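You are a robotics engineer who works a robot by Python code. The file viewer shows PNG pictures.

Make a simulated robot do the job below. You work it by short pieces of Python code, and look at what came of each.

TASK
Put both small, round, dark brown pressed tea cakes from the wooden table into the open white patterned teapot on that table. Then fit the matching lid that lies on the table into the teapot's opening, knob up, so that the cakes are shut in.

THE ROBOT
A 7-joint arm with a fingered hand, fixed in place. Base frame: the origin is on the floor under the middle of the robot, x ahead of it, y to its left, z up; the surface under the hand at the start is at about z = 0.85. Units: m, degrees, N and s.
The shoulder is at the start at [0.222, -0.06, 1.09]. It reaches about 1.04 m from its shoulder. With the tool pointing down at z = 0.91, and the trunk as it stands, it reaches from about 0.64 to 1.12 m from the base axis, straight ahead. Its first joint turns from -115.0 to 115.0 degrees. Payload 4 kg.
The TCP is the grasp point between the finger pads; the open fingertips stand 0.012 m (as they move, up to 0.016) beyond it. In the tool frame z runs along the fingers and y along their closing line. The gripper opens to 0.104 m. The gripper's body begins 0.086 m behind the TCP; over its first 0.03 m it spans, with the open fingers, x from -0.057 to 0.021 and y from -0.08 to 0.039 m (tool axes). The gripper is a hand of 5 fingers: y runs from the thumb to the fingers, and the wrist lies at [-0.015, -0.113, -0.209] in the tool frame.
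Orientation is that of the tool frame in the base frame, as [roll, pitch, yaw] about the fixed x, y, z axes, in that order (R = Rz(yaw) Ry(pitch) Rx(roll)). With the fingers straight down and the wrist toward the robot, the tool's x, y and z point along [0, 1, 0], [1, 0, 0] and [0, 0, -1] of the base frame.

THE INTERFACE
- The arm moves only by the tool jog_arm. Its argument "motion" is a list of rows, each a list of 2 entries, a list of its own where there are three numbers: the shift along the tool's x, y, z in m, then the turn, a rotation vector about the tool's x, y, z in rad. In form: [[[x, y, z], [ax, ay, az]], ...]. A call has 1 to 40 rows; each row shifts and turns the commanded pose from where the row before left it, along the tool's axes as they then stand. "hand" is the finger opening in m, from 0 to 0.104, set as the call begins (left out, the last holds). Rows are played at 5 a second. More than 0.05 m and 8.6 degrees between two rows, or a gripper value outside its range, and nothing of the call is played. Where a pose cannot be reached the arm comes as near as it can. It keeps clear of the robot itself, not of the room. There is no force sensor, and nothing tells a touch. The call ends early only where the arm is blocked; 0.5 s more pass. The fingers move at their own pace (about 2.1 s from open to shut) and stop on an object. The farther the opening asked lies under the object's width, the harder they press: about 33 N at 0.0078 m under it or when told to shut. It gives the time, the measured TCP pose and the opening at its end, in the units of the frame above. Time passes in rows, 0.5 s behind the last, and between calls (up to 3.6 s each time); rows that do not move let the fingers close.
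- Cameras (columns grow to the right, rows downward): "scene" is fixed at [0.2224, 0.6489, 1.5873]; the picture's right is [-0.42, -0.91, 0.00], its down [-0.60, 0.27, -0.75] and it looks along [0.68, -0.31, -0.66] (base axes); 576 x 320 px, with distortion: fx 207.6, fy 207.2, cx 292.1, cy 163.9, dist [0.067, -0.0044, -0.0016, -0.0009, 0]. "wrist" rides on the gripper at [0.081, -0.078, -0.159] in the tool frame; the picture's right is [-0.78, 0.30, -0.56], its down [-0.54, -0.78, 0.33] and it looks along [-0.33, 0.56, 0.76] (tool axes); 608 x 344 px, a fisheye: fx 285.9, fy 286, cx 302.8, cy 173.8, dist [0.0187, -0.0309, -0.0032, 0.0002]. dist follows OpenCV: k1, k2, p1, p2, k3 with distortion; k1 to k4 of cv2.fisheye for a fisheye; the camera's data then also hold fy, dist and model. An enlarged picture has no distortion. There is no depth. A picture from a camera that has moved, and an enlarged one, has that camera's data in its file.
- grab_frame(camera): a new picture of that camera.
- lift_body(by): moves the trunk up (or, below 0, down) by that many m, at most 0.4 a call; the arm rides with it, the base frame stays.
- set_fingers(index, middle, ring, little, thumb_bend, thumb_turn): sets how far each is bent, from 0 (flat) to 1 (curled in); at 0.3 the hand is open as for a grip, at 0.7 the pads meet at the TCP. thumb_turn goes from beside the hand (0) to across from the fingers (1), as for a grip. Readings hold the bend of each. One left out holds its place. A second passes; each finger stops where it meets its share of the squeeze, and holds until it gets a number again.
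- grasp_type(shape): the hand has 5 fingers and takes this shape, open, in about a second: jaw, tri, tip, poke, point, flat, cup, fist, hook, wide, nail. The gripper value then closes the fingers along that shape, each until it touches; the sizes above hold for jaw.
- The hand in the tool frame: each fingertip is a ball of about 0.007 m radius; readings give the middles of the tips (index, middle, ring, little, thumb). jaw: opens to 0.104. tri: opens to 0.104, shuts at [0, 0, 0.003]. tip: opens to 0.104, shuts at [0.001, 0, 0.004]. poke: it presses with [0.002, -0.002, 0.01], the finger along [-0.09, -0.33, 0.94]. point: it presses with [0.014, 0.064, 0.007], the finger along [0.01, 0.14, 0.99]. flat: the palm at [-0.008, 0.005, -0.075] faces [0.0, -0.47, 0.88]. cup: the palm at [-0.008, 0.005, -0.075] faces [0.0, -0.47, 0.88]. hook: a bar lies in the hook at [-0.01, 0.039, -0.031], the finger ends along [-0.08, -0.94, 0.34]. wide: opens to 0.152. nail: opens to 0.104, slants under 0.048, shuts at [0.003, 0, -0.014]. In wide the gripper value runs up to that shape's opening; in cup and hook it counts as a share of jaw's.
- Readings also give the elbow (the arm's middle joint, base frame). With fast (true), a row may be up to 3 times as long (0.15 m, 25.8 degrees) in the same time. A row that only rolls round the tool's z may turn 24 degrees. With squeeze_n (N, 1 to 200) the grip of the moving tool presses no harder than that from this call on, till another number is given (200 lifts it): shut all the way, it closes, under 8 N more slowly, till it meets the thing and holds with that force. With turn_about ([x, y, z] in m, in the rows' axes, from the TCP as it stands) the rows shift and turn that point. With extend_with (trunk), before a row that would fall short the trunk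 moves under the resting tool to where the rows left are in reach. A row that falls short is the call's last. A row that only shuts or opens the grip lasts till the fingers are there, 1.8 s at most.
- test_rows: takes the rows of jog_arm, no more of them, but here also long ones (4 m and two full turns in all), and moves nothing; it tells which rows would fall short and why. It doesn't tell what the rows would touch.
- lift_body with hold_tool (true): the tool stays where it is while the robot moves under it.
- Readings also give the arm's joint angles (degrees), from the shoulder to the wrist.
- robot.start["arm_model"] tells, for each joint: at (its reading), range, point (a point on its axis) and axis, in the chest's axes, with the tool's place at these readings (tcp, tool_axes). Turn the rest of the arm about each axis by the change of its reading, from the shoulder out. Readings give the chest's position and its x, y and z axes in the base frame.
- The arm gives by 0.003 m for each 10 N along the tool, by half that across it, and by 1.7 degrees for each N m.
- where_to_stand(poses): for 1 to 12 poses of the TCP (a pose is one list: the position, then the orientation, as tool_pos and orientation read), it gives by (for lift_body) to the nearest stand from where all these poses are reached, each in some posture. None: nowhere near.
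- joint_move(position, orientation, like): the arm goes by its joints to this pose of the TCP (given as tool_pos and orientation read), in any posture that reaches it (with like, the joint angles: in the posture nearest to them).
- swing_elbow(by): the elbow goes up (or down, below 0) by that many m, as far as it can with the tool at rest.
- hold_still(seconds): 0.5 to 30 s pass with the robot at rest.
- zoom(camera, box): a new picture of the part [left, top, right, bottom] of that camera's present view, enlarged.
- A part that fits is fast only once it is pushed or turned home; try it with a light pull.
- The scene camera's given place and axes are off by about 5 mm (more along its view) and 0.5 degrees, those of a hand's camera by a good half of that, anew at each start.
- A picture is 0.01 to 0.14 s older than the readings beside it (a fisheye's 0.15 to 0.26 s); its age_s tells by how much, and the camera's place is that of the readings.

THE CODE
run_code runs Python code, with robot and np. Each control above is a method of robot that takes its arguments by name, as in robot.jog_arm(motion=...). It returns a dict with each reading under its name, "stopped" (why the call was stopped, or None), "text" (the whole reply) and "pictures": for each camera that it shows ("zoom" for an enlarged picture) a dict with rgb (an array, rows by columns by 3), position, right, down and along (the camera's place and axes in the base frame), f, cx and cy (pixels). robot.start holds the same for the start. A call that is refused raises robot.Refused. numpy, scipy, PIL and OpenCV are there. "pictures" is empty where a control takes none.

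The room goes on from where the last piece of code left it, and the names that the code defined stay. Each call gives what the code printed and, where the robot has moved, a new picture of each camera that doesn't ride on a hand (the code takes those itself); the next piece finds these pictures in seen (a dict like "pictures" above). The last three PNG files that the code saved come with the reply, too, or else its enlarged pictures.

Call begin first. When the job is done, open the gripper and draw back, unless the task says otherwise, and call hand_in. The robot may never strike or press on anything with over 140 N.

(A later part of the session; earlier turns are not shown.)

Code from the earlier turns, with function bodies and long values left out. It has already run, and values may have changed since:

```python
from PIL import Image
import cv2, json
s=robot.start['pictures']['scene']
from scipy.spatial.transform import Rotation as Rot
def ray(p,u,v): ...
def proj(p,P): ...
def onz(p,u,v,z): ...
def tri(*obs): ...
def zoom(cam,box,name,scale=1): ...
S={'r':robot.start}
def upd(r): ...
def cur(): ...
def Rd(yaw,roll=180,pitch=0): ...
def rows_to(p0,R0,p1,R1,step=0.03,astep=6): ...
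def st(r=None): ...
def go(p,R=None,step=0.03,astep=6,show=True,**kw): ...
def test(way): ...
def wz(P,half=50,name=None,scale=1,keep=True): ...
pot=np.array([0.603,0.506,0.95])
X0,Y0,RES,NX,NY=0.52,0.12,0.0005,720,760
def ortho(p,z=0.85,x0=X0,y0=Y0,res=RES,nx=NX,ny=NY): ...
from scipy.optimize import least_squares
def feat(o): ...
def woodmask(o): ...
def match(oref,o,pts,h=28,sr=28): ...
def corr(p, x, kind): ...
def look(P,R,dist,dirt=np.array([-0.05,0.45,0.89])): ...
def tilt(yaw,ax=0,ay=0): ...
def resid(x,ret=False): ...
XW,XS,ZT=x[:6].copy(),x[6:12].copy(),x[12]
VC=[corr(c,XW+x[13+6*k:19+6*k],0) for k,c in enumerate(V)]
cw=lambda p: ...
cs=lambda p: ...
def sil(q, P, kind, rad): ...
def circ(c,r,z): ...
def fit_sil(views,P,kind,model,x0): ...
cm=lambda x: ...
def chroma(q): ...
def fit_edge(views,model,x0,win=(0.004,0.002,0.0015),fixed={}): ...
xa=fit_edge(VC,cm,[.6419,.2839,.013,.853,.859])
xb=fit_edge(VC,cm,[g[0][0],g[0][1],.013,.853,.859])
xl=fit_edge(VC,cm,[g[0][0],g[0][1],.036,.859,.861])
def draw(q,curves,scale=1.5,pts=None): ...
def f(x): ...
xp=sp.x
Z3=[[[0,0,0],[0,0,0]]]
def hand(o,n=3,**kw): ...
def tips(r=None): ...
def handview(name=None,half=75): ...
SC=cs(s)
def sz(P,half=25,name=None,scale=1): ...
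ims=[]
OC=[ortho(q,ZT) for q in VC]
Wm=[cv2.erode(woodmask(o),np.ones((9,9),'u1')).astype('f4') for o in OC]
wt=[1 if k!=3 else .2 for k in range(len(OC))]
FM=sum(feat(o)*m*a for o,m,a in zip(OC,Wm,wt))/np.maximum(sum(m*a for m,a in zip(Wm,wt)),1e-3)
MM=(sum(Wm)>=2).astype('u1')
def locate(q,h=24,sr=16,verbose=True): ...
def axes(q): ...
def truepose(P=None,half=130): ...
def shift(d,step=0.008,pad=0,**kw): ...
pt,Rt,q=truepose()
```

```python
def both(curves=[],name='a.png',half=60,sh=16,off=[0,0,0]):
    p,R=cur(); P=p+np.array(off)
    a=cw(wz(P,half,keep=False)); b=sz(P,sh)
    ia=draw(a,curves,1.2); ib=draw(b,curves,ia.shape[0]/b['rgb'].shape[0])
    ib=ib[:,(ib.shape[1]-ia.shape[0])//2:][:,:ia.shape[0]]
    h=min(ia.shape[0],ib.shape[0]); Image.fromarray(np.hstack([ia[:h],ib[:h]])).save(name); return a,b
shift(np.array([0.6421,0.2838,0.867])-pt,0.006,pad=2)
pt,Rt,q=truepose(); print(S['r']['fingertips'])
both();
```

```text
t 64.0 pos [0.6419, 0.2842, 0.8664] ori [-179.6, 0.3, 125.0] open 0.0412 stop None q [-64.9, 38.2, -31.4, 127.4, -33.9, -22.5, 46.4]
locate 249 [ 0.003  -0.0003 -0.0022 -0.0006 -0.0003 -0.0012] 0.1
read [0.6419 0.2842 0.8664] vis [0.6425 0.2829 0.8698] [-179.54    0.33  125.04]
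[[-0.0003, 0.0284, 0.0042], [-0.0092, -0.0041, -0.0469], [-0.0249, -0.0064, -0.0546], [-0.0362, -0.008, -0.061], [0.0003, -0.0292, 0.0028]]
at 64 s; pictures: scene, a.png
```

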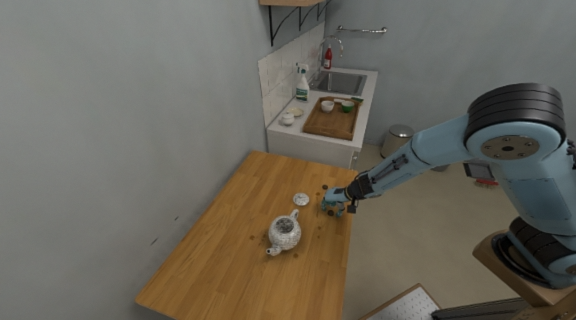

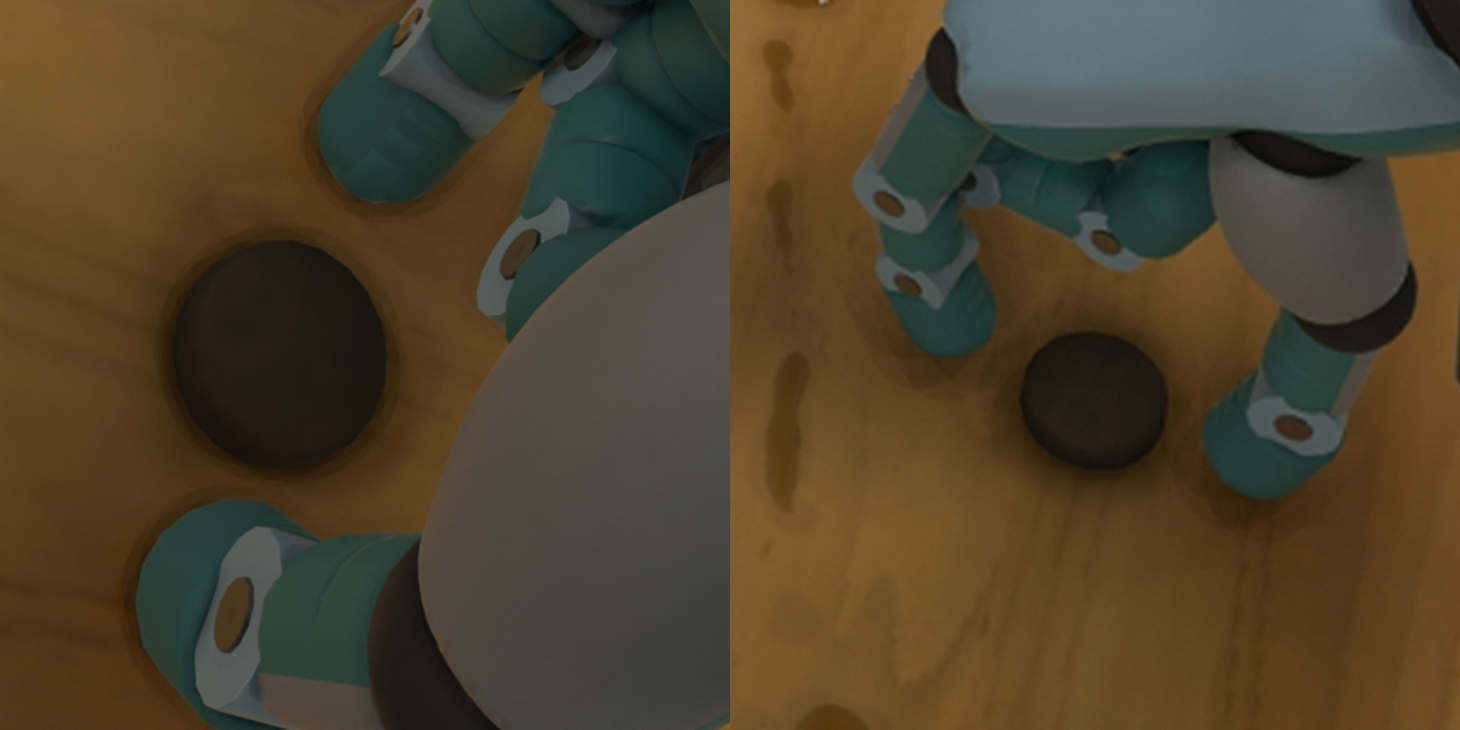

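```python
for i in range(4):
    r=shift([0,0,-0.0015],pad=2); print(r['fingertips'][0],r['fingertips'][4],r['bend'])
    pt,Rt,q=truepose()
both();
```

```text
t 64.7 pos [0.6427, 0.2824, 0.8641] ori [-179.7, 0.3, 125.0] open 0.0412 stop None q [-64.8, 38.5, -31.5, 127.3, -33.7, -22.8, 46.3]
[-0.0003, 0.0284, 0.0042] [0.0003, -0.0292, 0.0028] [0.54, 0.93, 0.95, 0.96, 0.54, 1.0]
locate 247 [ 0.0028 -0.0028 -0.0013  0.0011  0.0007  0.0001] 0.12
read [0.6427 0.2824 0.8641] vis [0.6449 0.2837 0.8677] [-179.77    0.31  125.02]
t 65.4 pos [0.6413, 0.2847, 0.8641] ori [-179.6, 0.3, 125.0] open 0.0412 stop None q [-64.9, 38.7, -31.5, 127.3, -33.5, -22.8, 46.3]
[-0.0003, 0.0284, 0.0042] [0.0003, -0.0292, 0.0028] [0.54, 0.93, 0.95, 0.96, 0.54, 1.0]
locate 243 [ 0.0032 -0.0003 -0.001  -0.0004  0.0007  0.0008] 0.12
read [0.6413 0.2847 0.8641] vis [0.643  0.2834 0.8668] [-179.62    0.31  124.94]
t 66.3 pos [0.6426, 0.2845, 0.8622] ori [-180.0, 0.4, 125.0] open 0.0415 stop None q [-65.1, 39.0, -31.6, 127.4, -33.2, -23.2, 46.1]
[-0.0003, 0.0284, 0.0042] [0.0003, -0.0292, 0.0028] [0.54, 0.93, 0.95, 0.96, 0.54, 1.0]
locate 247 [ 0.0025 -0.0003 -0.0017 -0.0001 -0.0008 -0.0016] 0.13
read [0.6426 0.2845 0.8622] vis [0.6432 0.2835 0.865 ] [-179.94    0.42  125.08]
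t 67.0 pos [0.6427, 0.2847, 0.8617] ori [179.8, 0.1, 125.1] open 0.0428 stop None q [-65.2, 39.1, -31.7, 127.4, -33.0, -23.6, 45.9]
[-0.0001, 0.0269, 0.0041] [0.0003, -0.0292, 0.0028] [0.54, 0.93, 0.95, 0.96, 0.53, 1.0]
locate 247 [ 0.0021 -0.0006 -0.0022 -0.0005 -0.0002  0.0003] 0.12
read [0.6427 0.2847 0.8617] vis [0.6428 0.284  0.8647] [1.7982e+02 9.0000e-02 1.2507e+02]
at 67 s; pictures: scene, a.png
```

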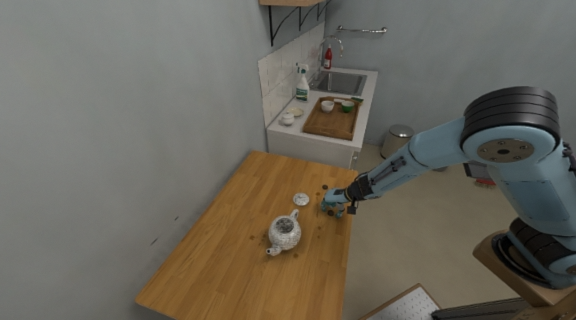

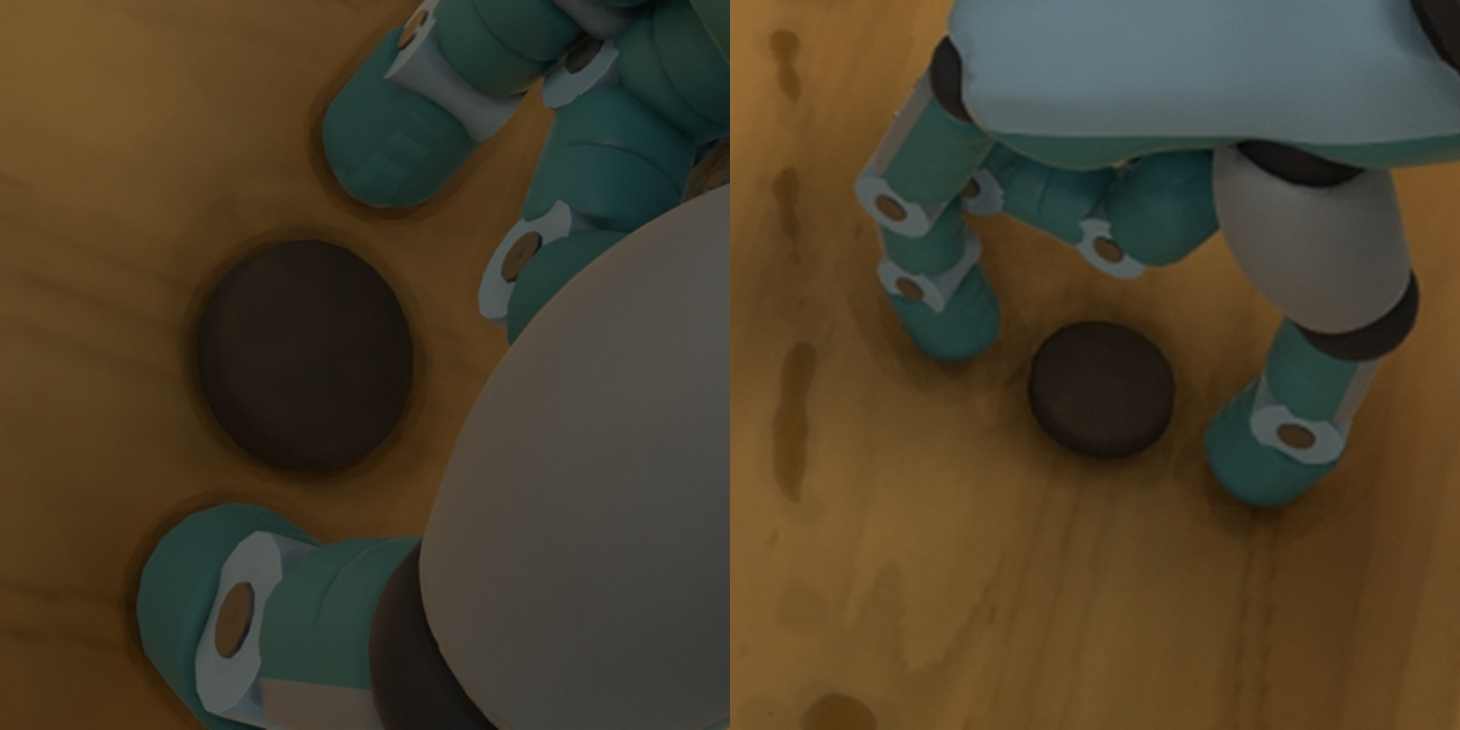

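```python
shift([0,0,0.001],pad=1)
r=hand(0.0,10,squeeze_n=8); st()
both(name='a.png')
shift([0,0,0.025],0.005,pad=2); print(S['r']['fingertips'])
both(name='b.png');
```

```text
t 67.6 pos [0.6428, 0.2844, 0.8623] ori [179.9, 0.1, 125.1] open 0.0407 stop None q [-65.1, 39.0, -31.7, 127.4, -33.1, -23.4, 46.0]
open 0.0209 bend [0.62, 1.0, 1.0, 1.0, 0.61, 1.0] tips [[0.0018, 0.0161, 0.0044], [-0.0077, -0.0017, -0.059], [-0.0246, -0.0034, -0.0661], [-0.0371, -0.0055, -0.0707], [-0.0006, -0.0186, 0.0029]] None
t 70.9 pos [0.642, 0.284, 0.8625] ori [180.0, 0.3, 125.0] open 0.0209 stop None q [-65.0, 39.0, -31.7, 127.4, -33.1, -23.4, 46.0]
t 72.4 pos [0.6407, 0.2838, 0.8847] ori [-179.8, 0.3, 124.9] open 0.0206 stop None q [-64.3, 35.3, -30.9, 127.5, -36.0, -20.0, 47.2]
[[0.0007, 0.017, 0.0042], [-0.0077, -0.0017, -0.059], [-0.0246, -0.0034, -0.0661], [-0.0371, -0.0055, -0.0707], [0.0008, -0.0181, 0.0026]]
at 72 s; pictures: scene, a.png, b.png
```

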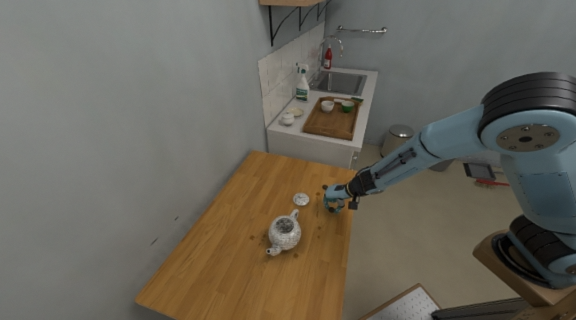

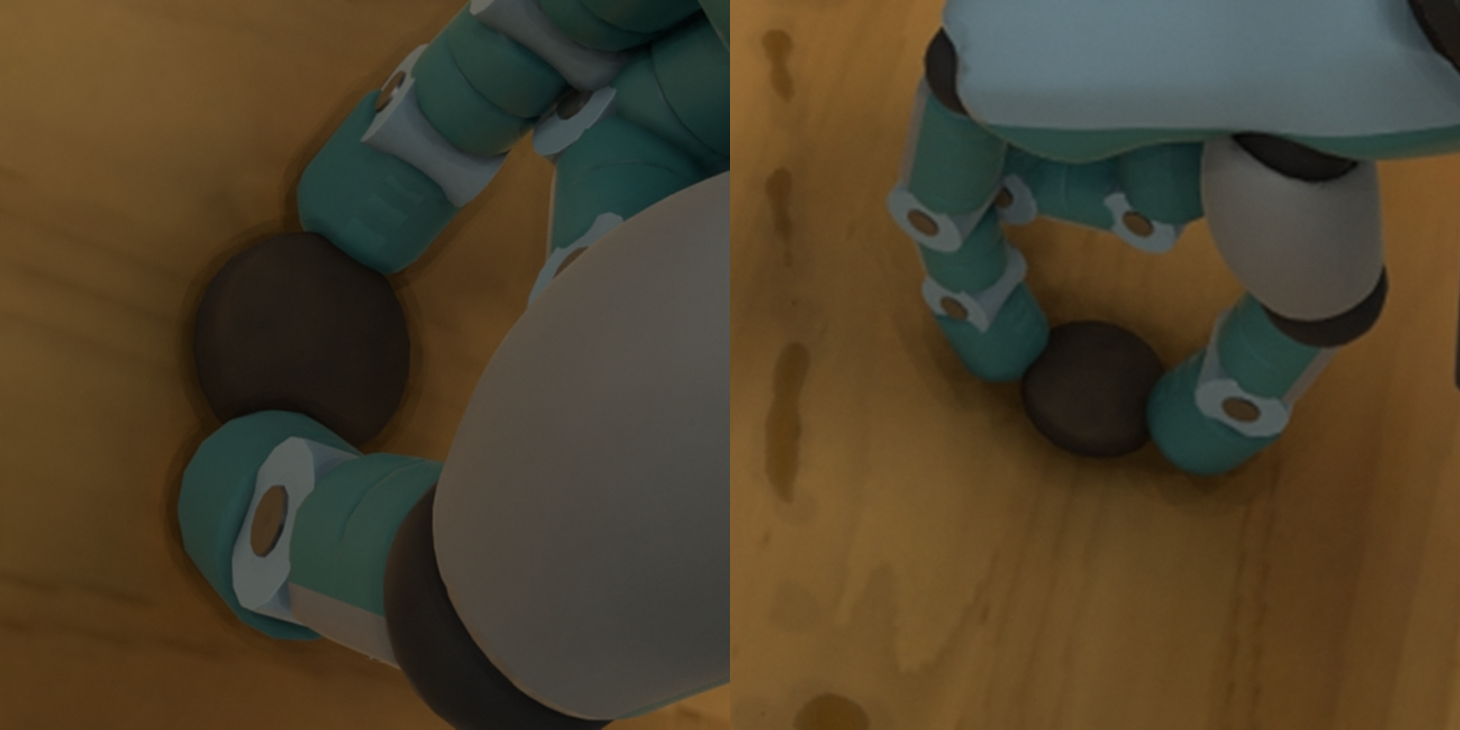

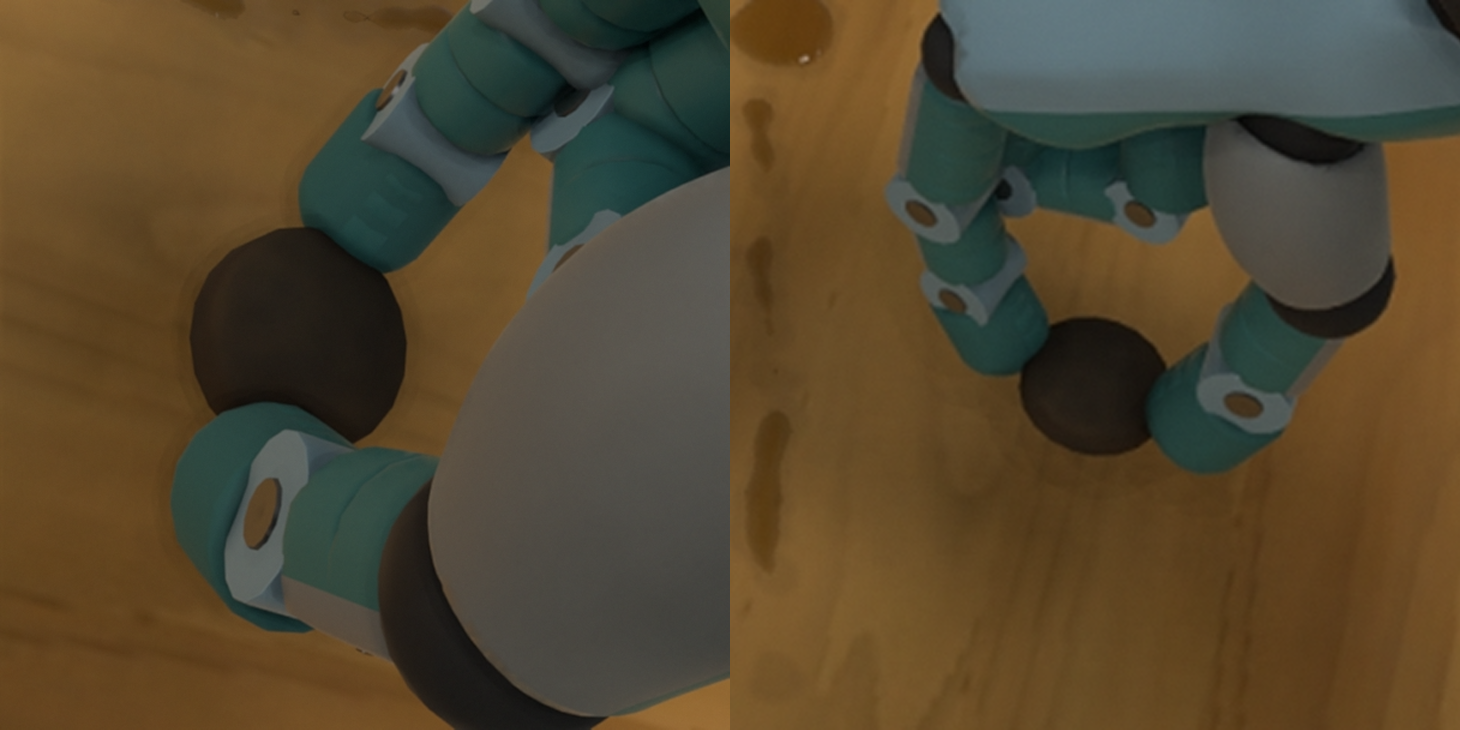

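```python
go([0.642,0.284,1.0],Rd(125),step=0.015)
go([0.6132,0.5019,1.0],Rd(135),step=0.018)
go([0.6132,0.5019,0.972],Rd(135),step=0.01)
upd(robot.hold_still(seconds=0.5))
rim=circ(xp,xp[2],xp[3])
a,b=both([rim],half=80,sh=22,off=[0,0,-0.01])
```

```text
t 74.5 pos [0.6447, 0.2822, 1.0016] ori [-179.9, -0.2, 125.3] open 0.0206 stop None q [-38.3, 17.5, -0.4, 124.5, -51.2, 1.7, 53.5]
t 77.7 pos [0.6131, 0.5044, 0.9984] ori [179.8, 0.0, 135.0] open 0.0205 stop None q [-46.5, 33.1, 13.0, 98.7, -49.3, 17.4, 53.5]
t 78.9 pos [0.6115, 0.5018, 0.9716] ori [179.8, 0.0, 135.0] open 0.0205 stop None q [-50.1, 34.5, 7.8, 100.4, -52.1, 13.3, 57.7]
at 79 s; pictures: scene, a.png
```

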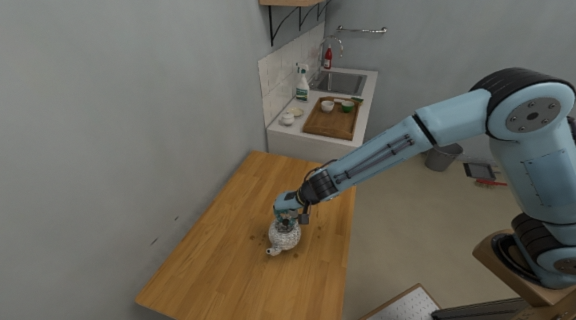

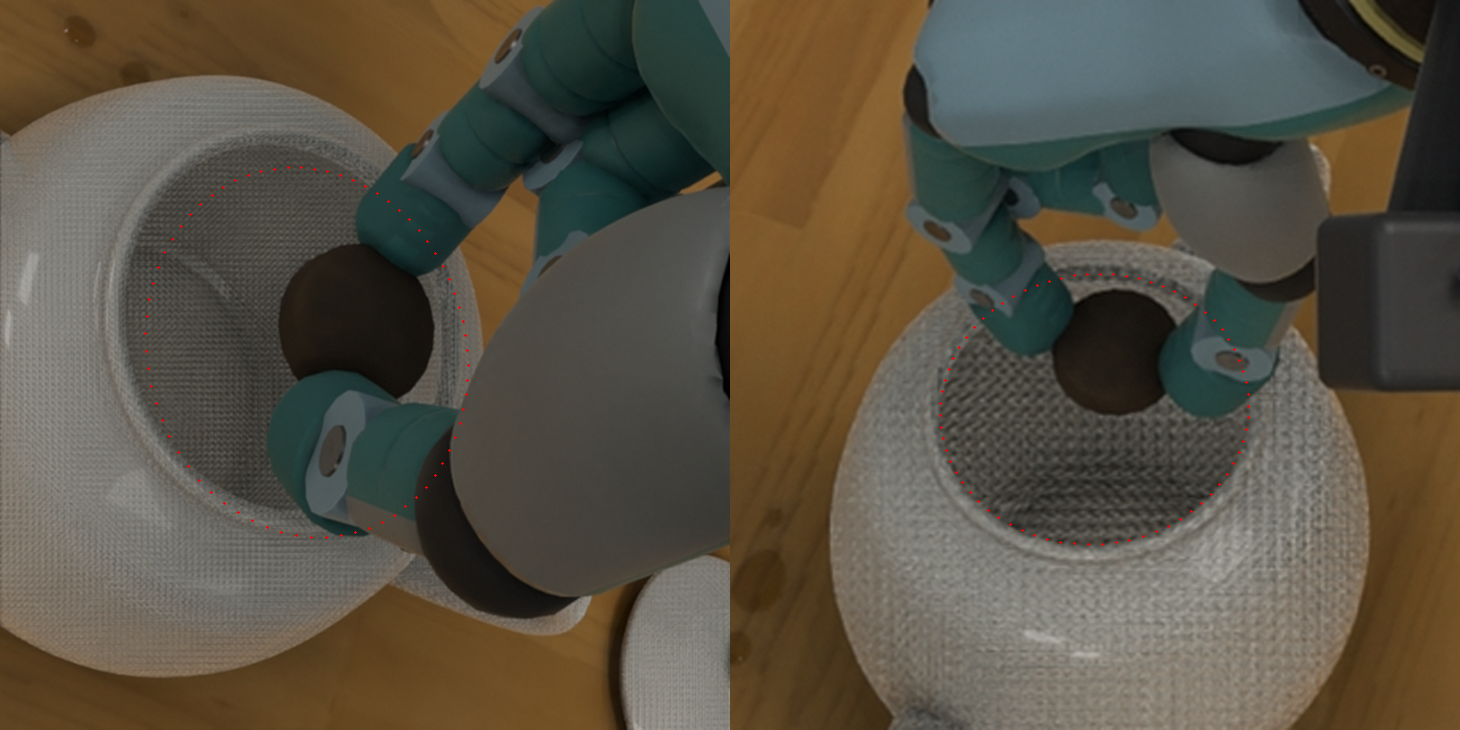

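```python
def fit_pts(q,uv,x0,r=None,z=None,scale=1.0):
    # circle (horizontal) through picked pixel points; either radius or height is fixed
    uv=(np.array(uv,float)+.5)/scale-.5
    def f(x):
        P=np.array([onz(q,u,v,x[2] if z is None else z) for u,v in uv])
        return (np.hypot(P[:,0]-x[0],P[:,1]-x[1])-(r if r is not None else x[2]))*1000
    sl=least_squares(f,x0,x_scale=.001); print(sl.x.round(4),sl.fun.round(2)); return sl.x
pp=[(119,310),(128,240),(175,172),(262,142),(135,380),(185,460),(250,502),(438,300)]
fit_pts(a,pp,[.61,.5,.946],r=0.032,scale=1.2)
fit_pts(a,pp,[.61,.5,.032],z=0.9457,scale=1.2)
pt,Rt,q=truepose(np.array([0.66,0.40,0.85]),140)
Image.fromarray(draw(q,[rim,cm(xl)],1.5)).save('a.png')
print(S['r']['text'])
```

```text
[0.6113 0.5082 0.9436] [-0.18  0.32  0.39 -0.19 -0.64 -0.12  0.55 -0.16]
[0.61   0.5081 0.0316] [-0.18  0.32  0.39 -0.19 -0.63 -0.11  0.54 -0.14]
locate 121 [ 0.0032  0.0047 -0.      0.0012  0.0019 -0.0004] 0.15
read [0.6114 0.5018 0.9718] vis [0.6133 0.4964 0.9723] [1.7970e+02 8.0000e-02 1.3502e+02]
time_s: 79.4
tool_pos: [0.6114, 0.5018, 0.9718]
orientation: [179.8, 0.0, 135.0]
opening: 0.0205
shape: tip
bend: [0.62, 1.0, 1.0, 1.0, 0.61, 1.0]
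fingertips: [[0.0007, 0.017, 0.0042], [-0.0077, -0.0017, -0.059], [-0.0246, -0.0034, -0.0661], [-0.0371, -0.0055, -0.0707], [0.0007, -0.018, 0.003]]
joint angles: [-50.1, 34.5, 7.8, 100.4, -52.1, 13.3, 57.7]
elbow: [0.3931, 0.1535, 1.4196]
trunk travel left (down, up): [-0.625, 0.285]
chest position: [0.2214, 0.0006, 1.0892]
chest axes: [[1.0, 0.0, -0.0009], [0.0, 1.0, -0.0006], [0.0009, 0.0006, 1.0]]
at 79 s; pictures: a.png
```

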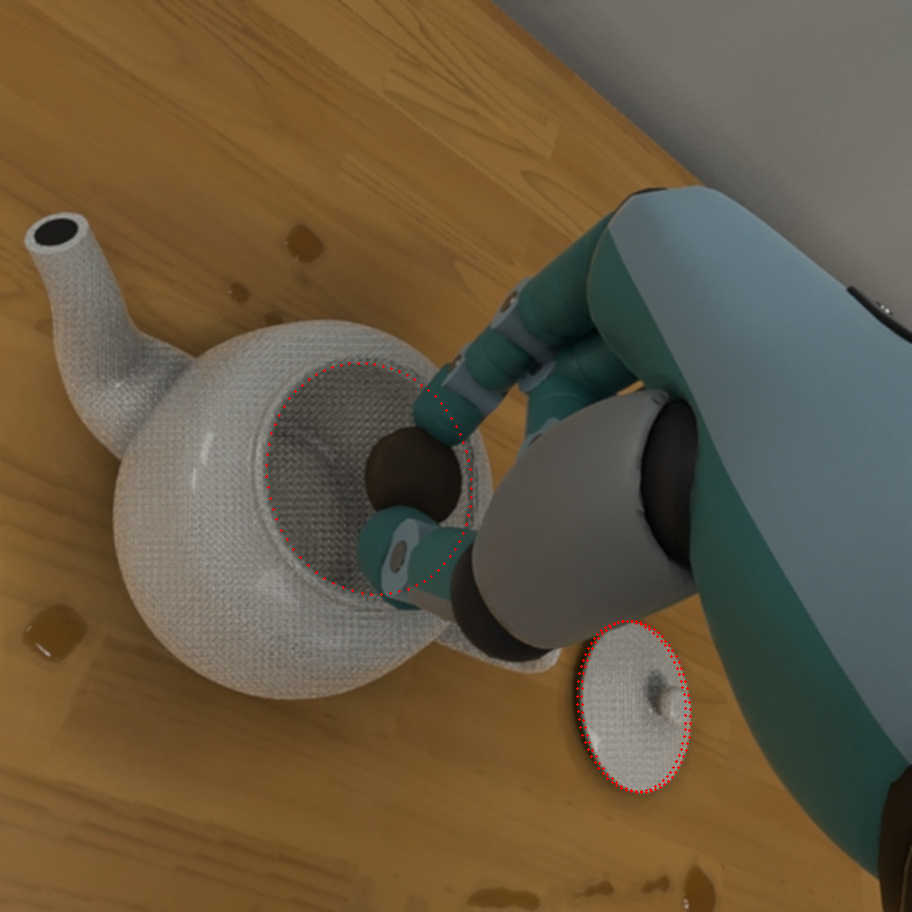

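```python
tgt=np.array([xp[0]+0.001,xp[1]+0.001,0.9575])
shift([tgt[0]-pt[0],tgt[1]-pt[1],0],0.004)
shift([0,0,tgt[2]-pt[2]],0.004,pad=2)
pt,Rt,q=truepose(np.array([0.66,0.40,0.85]),140)
a,b=both([],half=80,sh=22,off=[0,0,-0.005])
```

```text
t 80.2 pos [0.6126, 0.5087, 0.9717] ori [179.8, 0.0, 135.0] open 0.0205 stop None q [-50.1, 35.1, 8.3, 99.3, -51.7, 14.0, 57.3]
t 81.4 pos [0.6124, 0.5074, 0.9583] ori [179.8, 0.0, 135.0] open 0.0205 stop None q [-52.0, 36.1, 5.6, 99.7, -52.8, 12.1, 59.3]
locate 70 [ 0.0035  0.0051 -0.001  -0.0007  0.0009 -0.0016] 0.17
read [0.6124 0.5074 0.9583] vis [0.6136 0.5011 0.9594] [1.7984e+02 1.0000e-01 1.3503e+02]
at 81 s; pictures: scene, a.png
```

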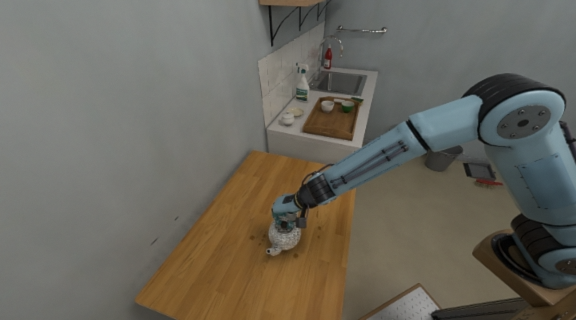

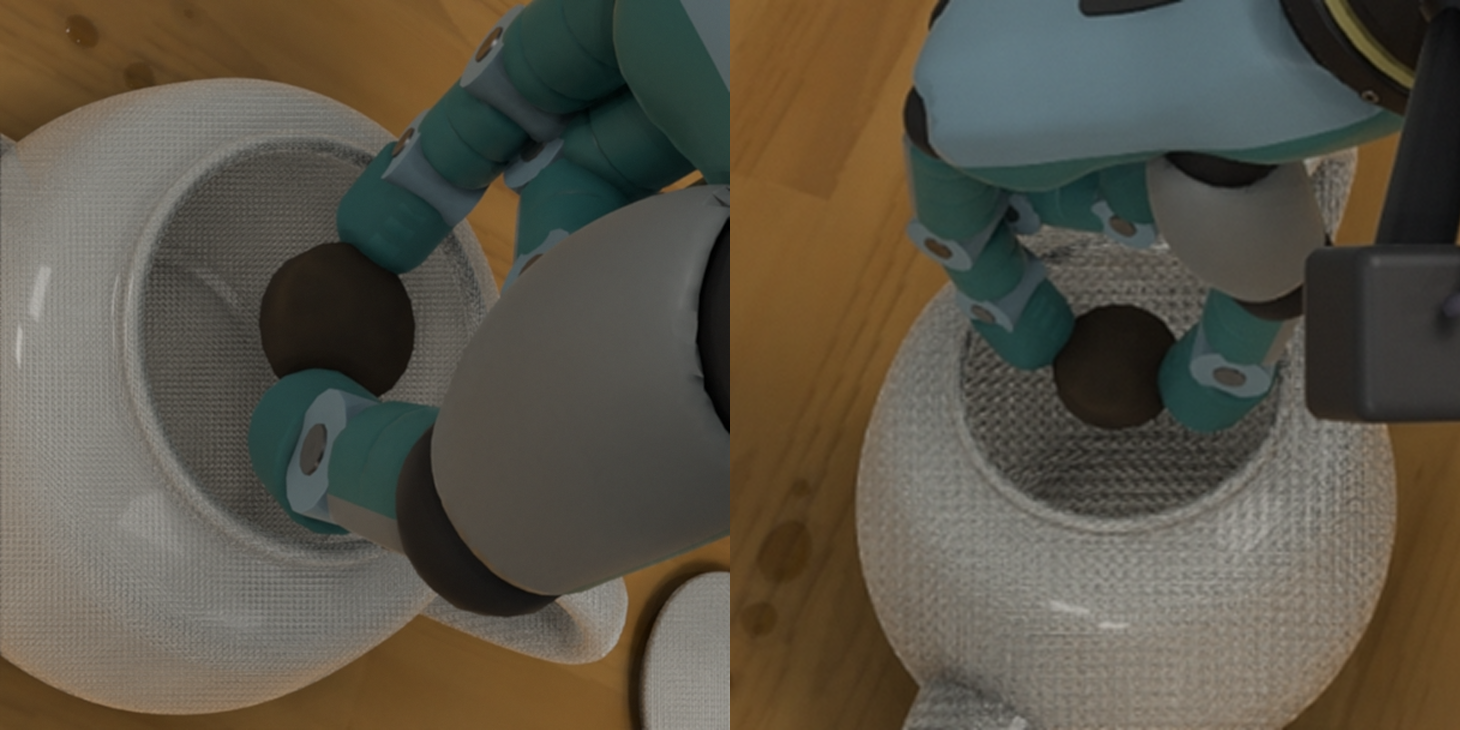

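```python
shift([0,0.0005,-0.0025],pad=2)
hand(0.031,6); REL=cur()[0].copy()
a,b=both([],'a.png',half=80,sh=22,off=[0,0,-0.005])
shift([0,0,0.06],0.012)
R=tilt(135,15,0); go(look(pot,R,0.30),R); upd(robot.hold_still(seconds=0.5))
q=wz(pot-[0,0,0.02],70,'b.png',1.3,keep=False)
```

```text
t 82.1 pos [0.6112, 0.5085, 0.9562] ori [179.8, 0.0, 135.0] open 0.0205 stop None q [-52.5, 36.4, 5.0, 99.6, -53.0, 11.7, 59.7]
open 0.0302 bend [0.57, 0.93, 0.95, 0.96, 0.57, 1.0] tips [[-0.0003, 0.0229, 0.0035], [-0.0095, -0.004, -0.0474], [-0.0249, -0.0072, -0.0551], [-0.0364, -0.008, -0.0612], [-0.0002, -0.0223, 0.0028]] None
t 86.0 pos [0.6102, 0.5077, 1.0159] ori [179.8, 0.0, 135.0] open 0.0302 stop None q [-43.8, 32.4, 17.1, 97.6, -49.6, 20.3, 52.7]
t 87.1 pos [0.6334, 0.4427, 1.0723] ori [-164.9, -0.1, 135.1] open 0.0302 stop None q [-26.1, 32.7, 34.9, 88.6, -30.3, 44.7, 26.1]
at 88 s; pictures: scene, a.png, b.png
```

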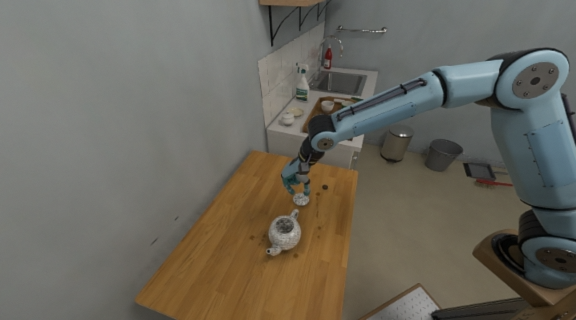

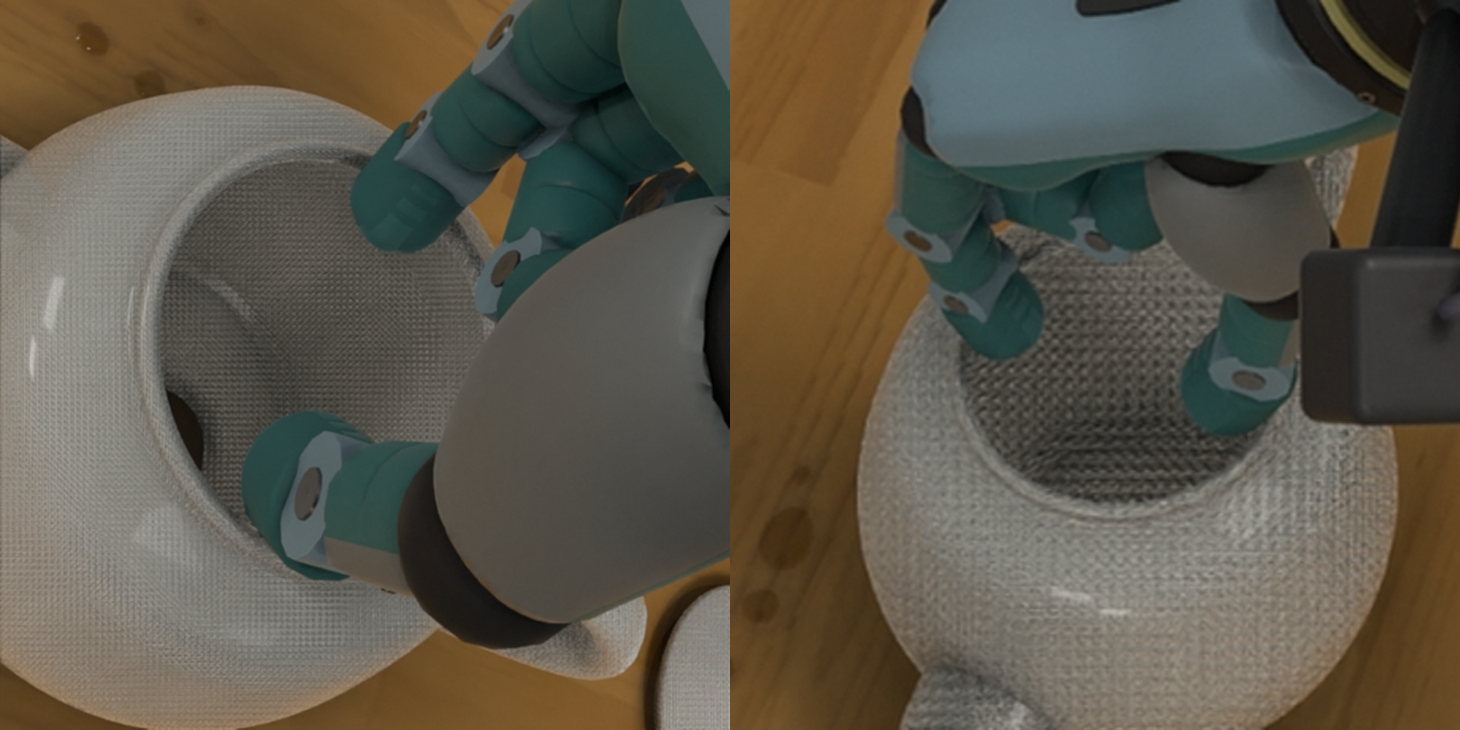

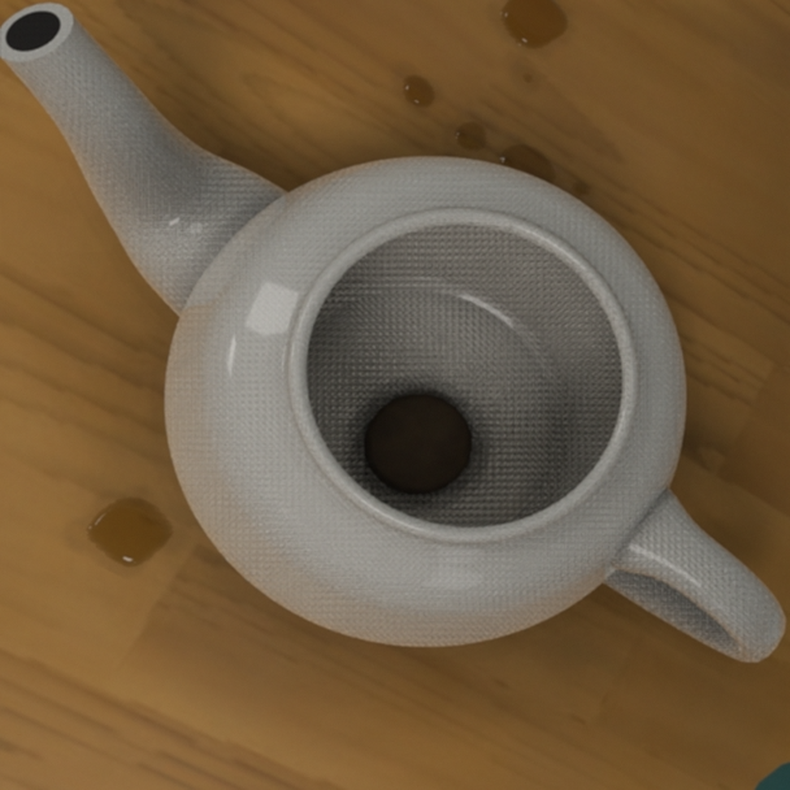

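```python
go([0.7774,0.2292,1.02],Rd(120),hand=0.042)
go([0.7774,0.2292,0.895],Rd(120),step=0.02)
upd(robot.hold_still(seconds=0.5))
pt,Rt,q=truepose()
shift([xb[0]-pt[0],xb[1]-pt[1],0.872-pt[2]],0.006,pad=2)
pt,Rt,q=truepose(); print(S['r']['fingertips'])
both();
```

```text
t 90.2 pos [0.7764, 0.2287, 1.0165] ori [179.7, 0.0, 120.2] open 0.0402 stop None q [-8.0, 26.0, 21.8, 109.4, -34.3, 10.6, 26.3]
t 92.0 pos [0.7783, 0.2278, 0.8974] ori [-179.7, 0.1, 120.2] open 0.0402 stop None q [-26.2, 36.4, -1.3, 112.1, -34.0, -6.3, 30.2]
locate 250 [ 0.0003  0.0008 -0.0027  0.0003  0.0009 -0.0021] 0.12
read [0.7782 0.2279 0.8973] vis [0.7765 0.227  0.8994] [-179.8     0.2   120.28]
t 94.1 pos [0.7793, 0.2295, 0.8696] ori [-179.8, 0.1, 120.2] open 0.0402 stop None q [-30.2, 39.6, -6.3, 111.9, -36.4, -10.2, 34.4]
locate 201 [ 0.001  -0.0003 -0.0032  0.0014  0.0003  0.0009] 0.13
read [0.7793 0.2295 0.8696] vis [0.7781 0.2294 0.8728] [-1.7989e+02  6.0000e-02  1.2020e+02]
[[0.0007, 0.0283, 0.0042], [-0.0095, -0.004, -0.0474], [-0.0249, -0.0072, -0.0551], [-0.0363, -0.0076, -0.0621], [0.0005, -0.0281, 0.0038]]
at 94 s; pictures: scene, a.png
```

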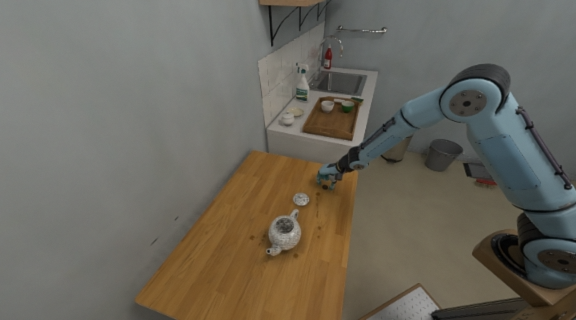

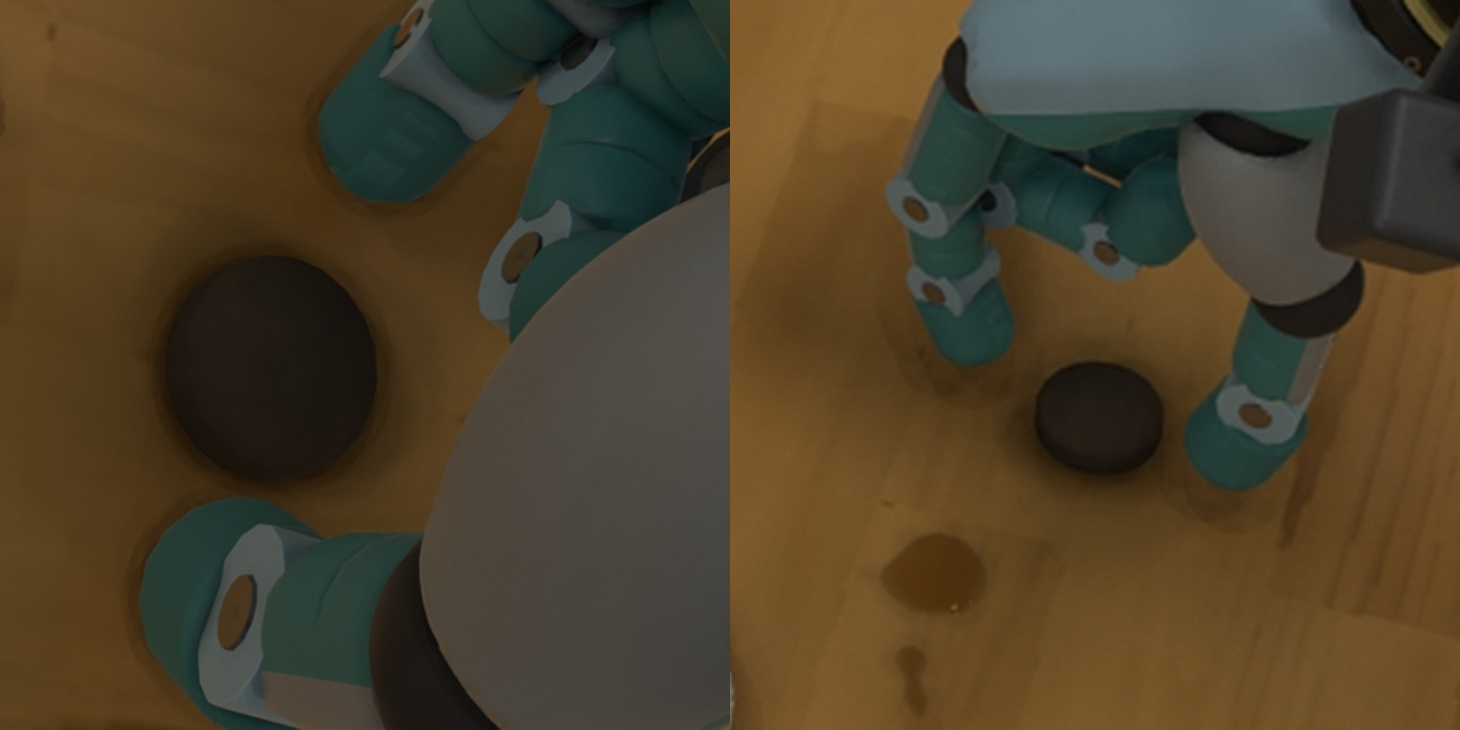

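```python
shift([xb[0]-pt[0],xb[1]-pt[1],0.8655-pt[2]],0.003,pad=2)
pt,Rt,q=truepose(); print(S['r']['fingertips'])
both();
```

```text
t 95.2 pos [0.7778, 0.231, 0.8623] ori [-179.8, 0.1, 120.2] open 0.0402 stop None q [-31.2, 40.3, -7.3, 112.1, -35.5, -11.2, 34.0]
locate 182 [ 0.0003 -0.0009 -0.0035 -0.0003  0.0009  0.0005] 0.14
read [0.7778 0.231  0.8623] vis [0.7761 0.2315 0.8655] [-1.7982e+02  1.3000e-01  1.2015e+02]
[[0.0007, 0.0283, 0.0042], [-0.0095, -0.004, -0.0474], [-0.0249, -0.0072, -0.0551], [-0.0363, -0.0076, -0.0621], [0.0005, -0.0281, 0.0038]]
at 95 s; pictures: scene, a.png
```

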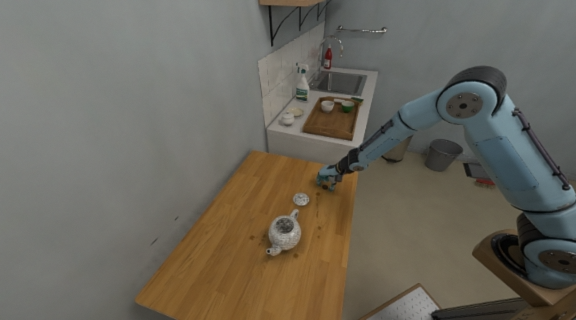

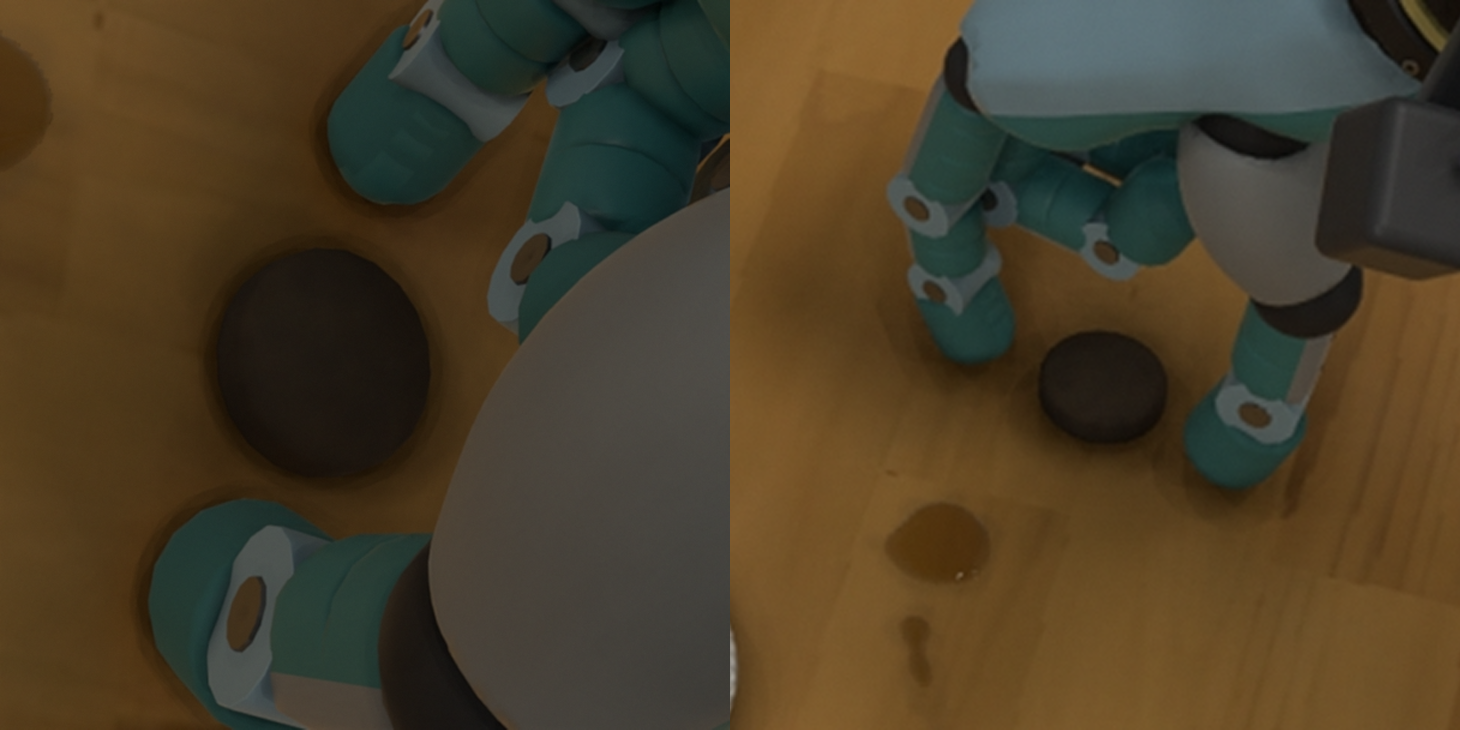

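```python
shift([0.0005,-0.001,-0.0003],pad=1)
r=hand(0.0,10,squeeze_n=8); st()
shift([0,0,0.025],0.005,pad=2); print(S['r']['fingertips'])
both(name='b.png');
```

```text
t 95.7 pos [0.7781, 0.2299, 0.8629] ori [-179.8, 0.1, 120.2] open 0.0405 stop None q [-31.1, 40.4, -7.4, 112.1, -35.5, -11.4, 33.9]
open 0.023 bend [0.62, 0.98, 0.99, 1.0, 0.61, 1.0] tips [[-0.0007, 0.0167, 0.0033], [-0.008, -0.0044, -0.054], [-0.0254, -0.0068, -0.0603], [-0.0355, -0.0066, -0.0665], [-0.0001, -0.0185, 0.0025]] None
t 98.7 pos [0.7781, 0.2296, 0.8626] ori [-179.8, 0.1, 120.2] open 0.023 stop None q [-31.1, 40.4, -7.4, 112.1, -35.5, -11.3, 33.9]
t 100.2 pos [0.7798, 0.2288, 0.8855] ori [-179.8, 0.1, 120.2] open 0.023 stop None q [-28.4, 37.6, -4.1, 112.1, -37.3, -8.0, 34.4]
[[-0.0007, 0.0167, 0.0033], [-0.008, -0.0044, -0.054], [-0.0257, -0.0066, -0.0622], [-0.0355, -0.0066, -0.0665], [-0.0001, -0.0185, 0.0025]]
at 100 s; pictures: scene, b.png
```

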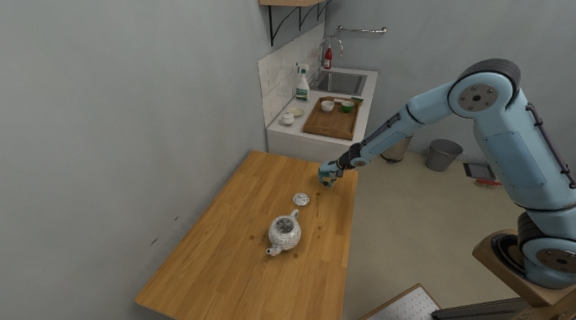

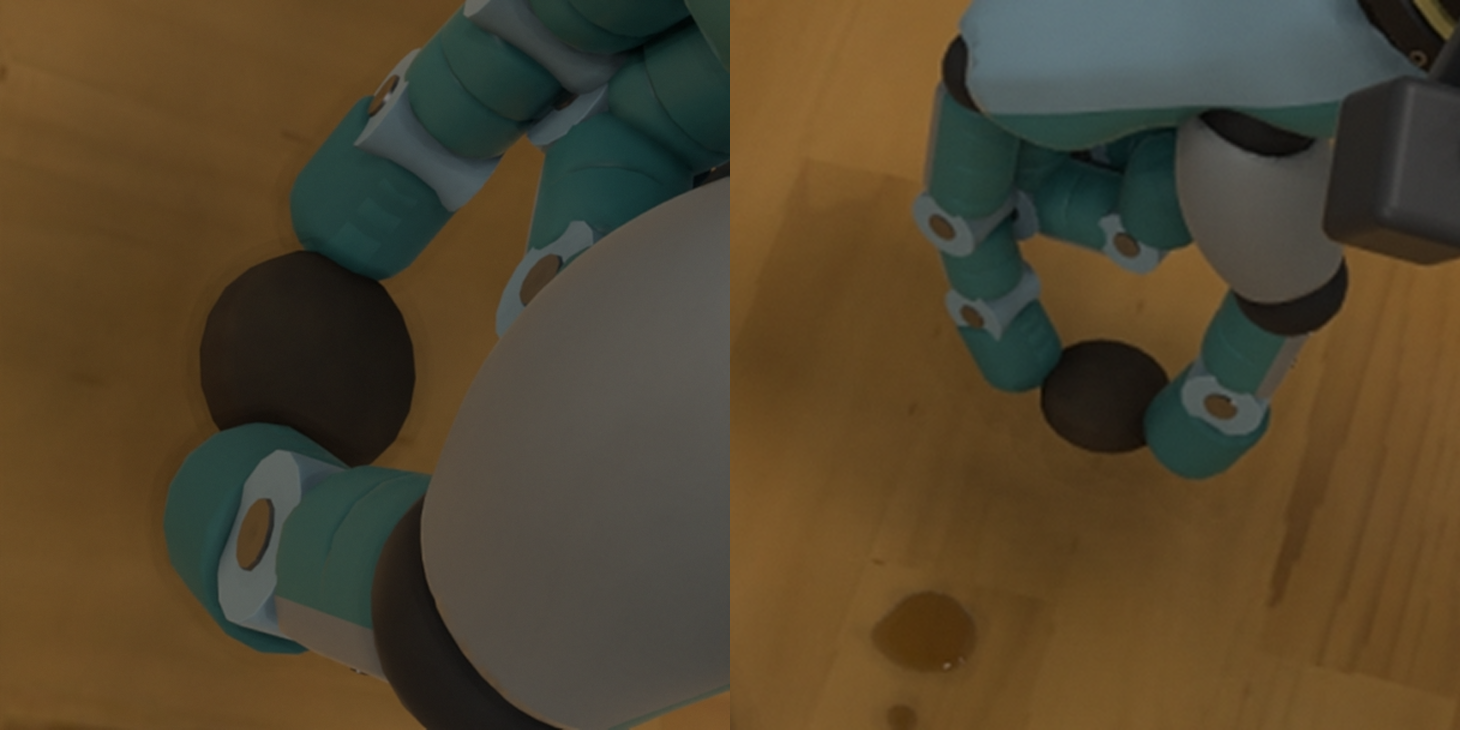

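```python
go([0.778,0.23,1.0],Rd(120),step=0.015)
go([0.612,0.508,1.0],Rd(135),step=0.018)
go([0.612,0.508,0.972],Rd(135),step=0.01)
upd(robot.hold_still(seconds=0.5))
pt,Rt,q=truepose(np.array([0.66,0.40,0.85]),140)
shift([tgt[0]-pt[0],tgt[1]-pt[1],0.959-pt[2]],0.004,pad=2)
pt,Rt,q=truepose(np.array([0.66,0.40,0.85]),140)
a,b=both([],half=80,sh=22,off=[0,0,-0.005])
```

```text
t 102.3 pos [0.7773, 0.2306, 1.0012] ori [179.9, -0.1, 119.7] open 0.023 stop None q [-10.5, 27.1, 19.0, 109.8, -37.8, 8.9, 30.7]
t 106.3 pos [0.6119, 0.5082, 0.9998] ori [-179.7, 0.2, 134.8] open 0.023 stop None q [-51.1, 32.9, 7.1, 97.8, -39.2, 16.6, 45.5]
t 107.4 pos [0.6113, 0.5075, 0.9717] ori [179.8, 0.0, 135.3] open 0.023 stop None q [-54.0, 34.8, 2.8, 99.5, -41.0, 11.8, 48.3]
locate 99 [ 0.0035  0.0035  0.0005 -0.0005  0.0011 -0.0012] 0.18
read [0.6111 0.5078 0.971 ] vis [0.6137 0.5033 0.9715] [1.7981e+02 1.0000e-01 1.3531e+02]
t 109.1 pos [0.6117, 0.5069, 0.9594] ori [179.8, 0.0, 135.3] open 0.023 stop None q [-55.5, 35.8, 0.7, 99.9, -41.5, 10.1, 49.4]
locate 72 [ 0.0039  0.0038 -0.0008 -0.0004 -0.0003 -0.0014] 0.17
read [0.6117 0.5069 0.9594] vis [0.6134 0.5018 0.9609] [1.7985e+02 4.0000e-02 1.3535e+02]
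at 109 s; pictures: scene, a.png
```

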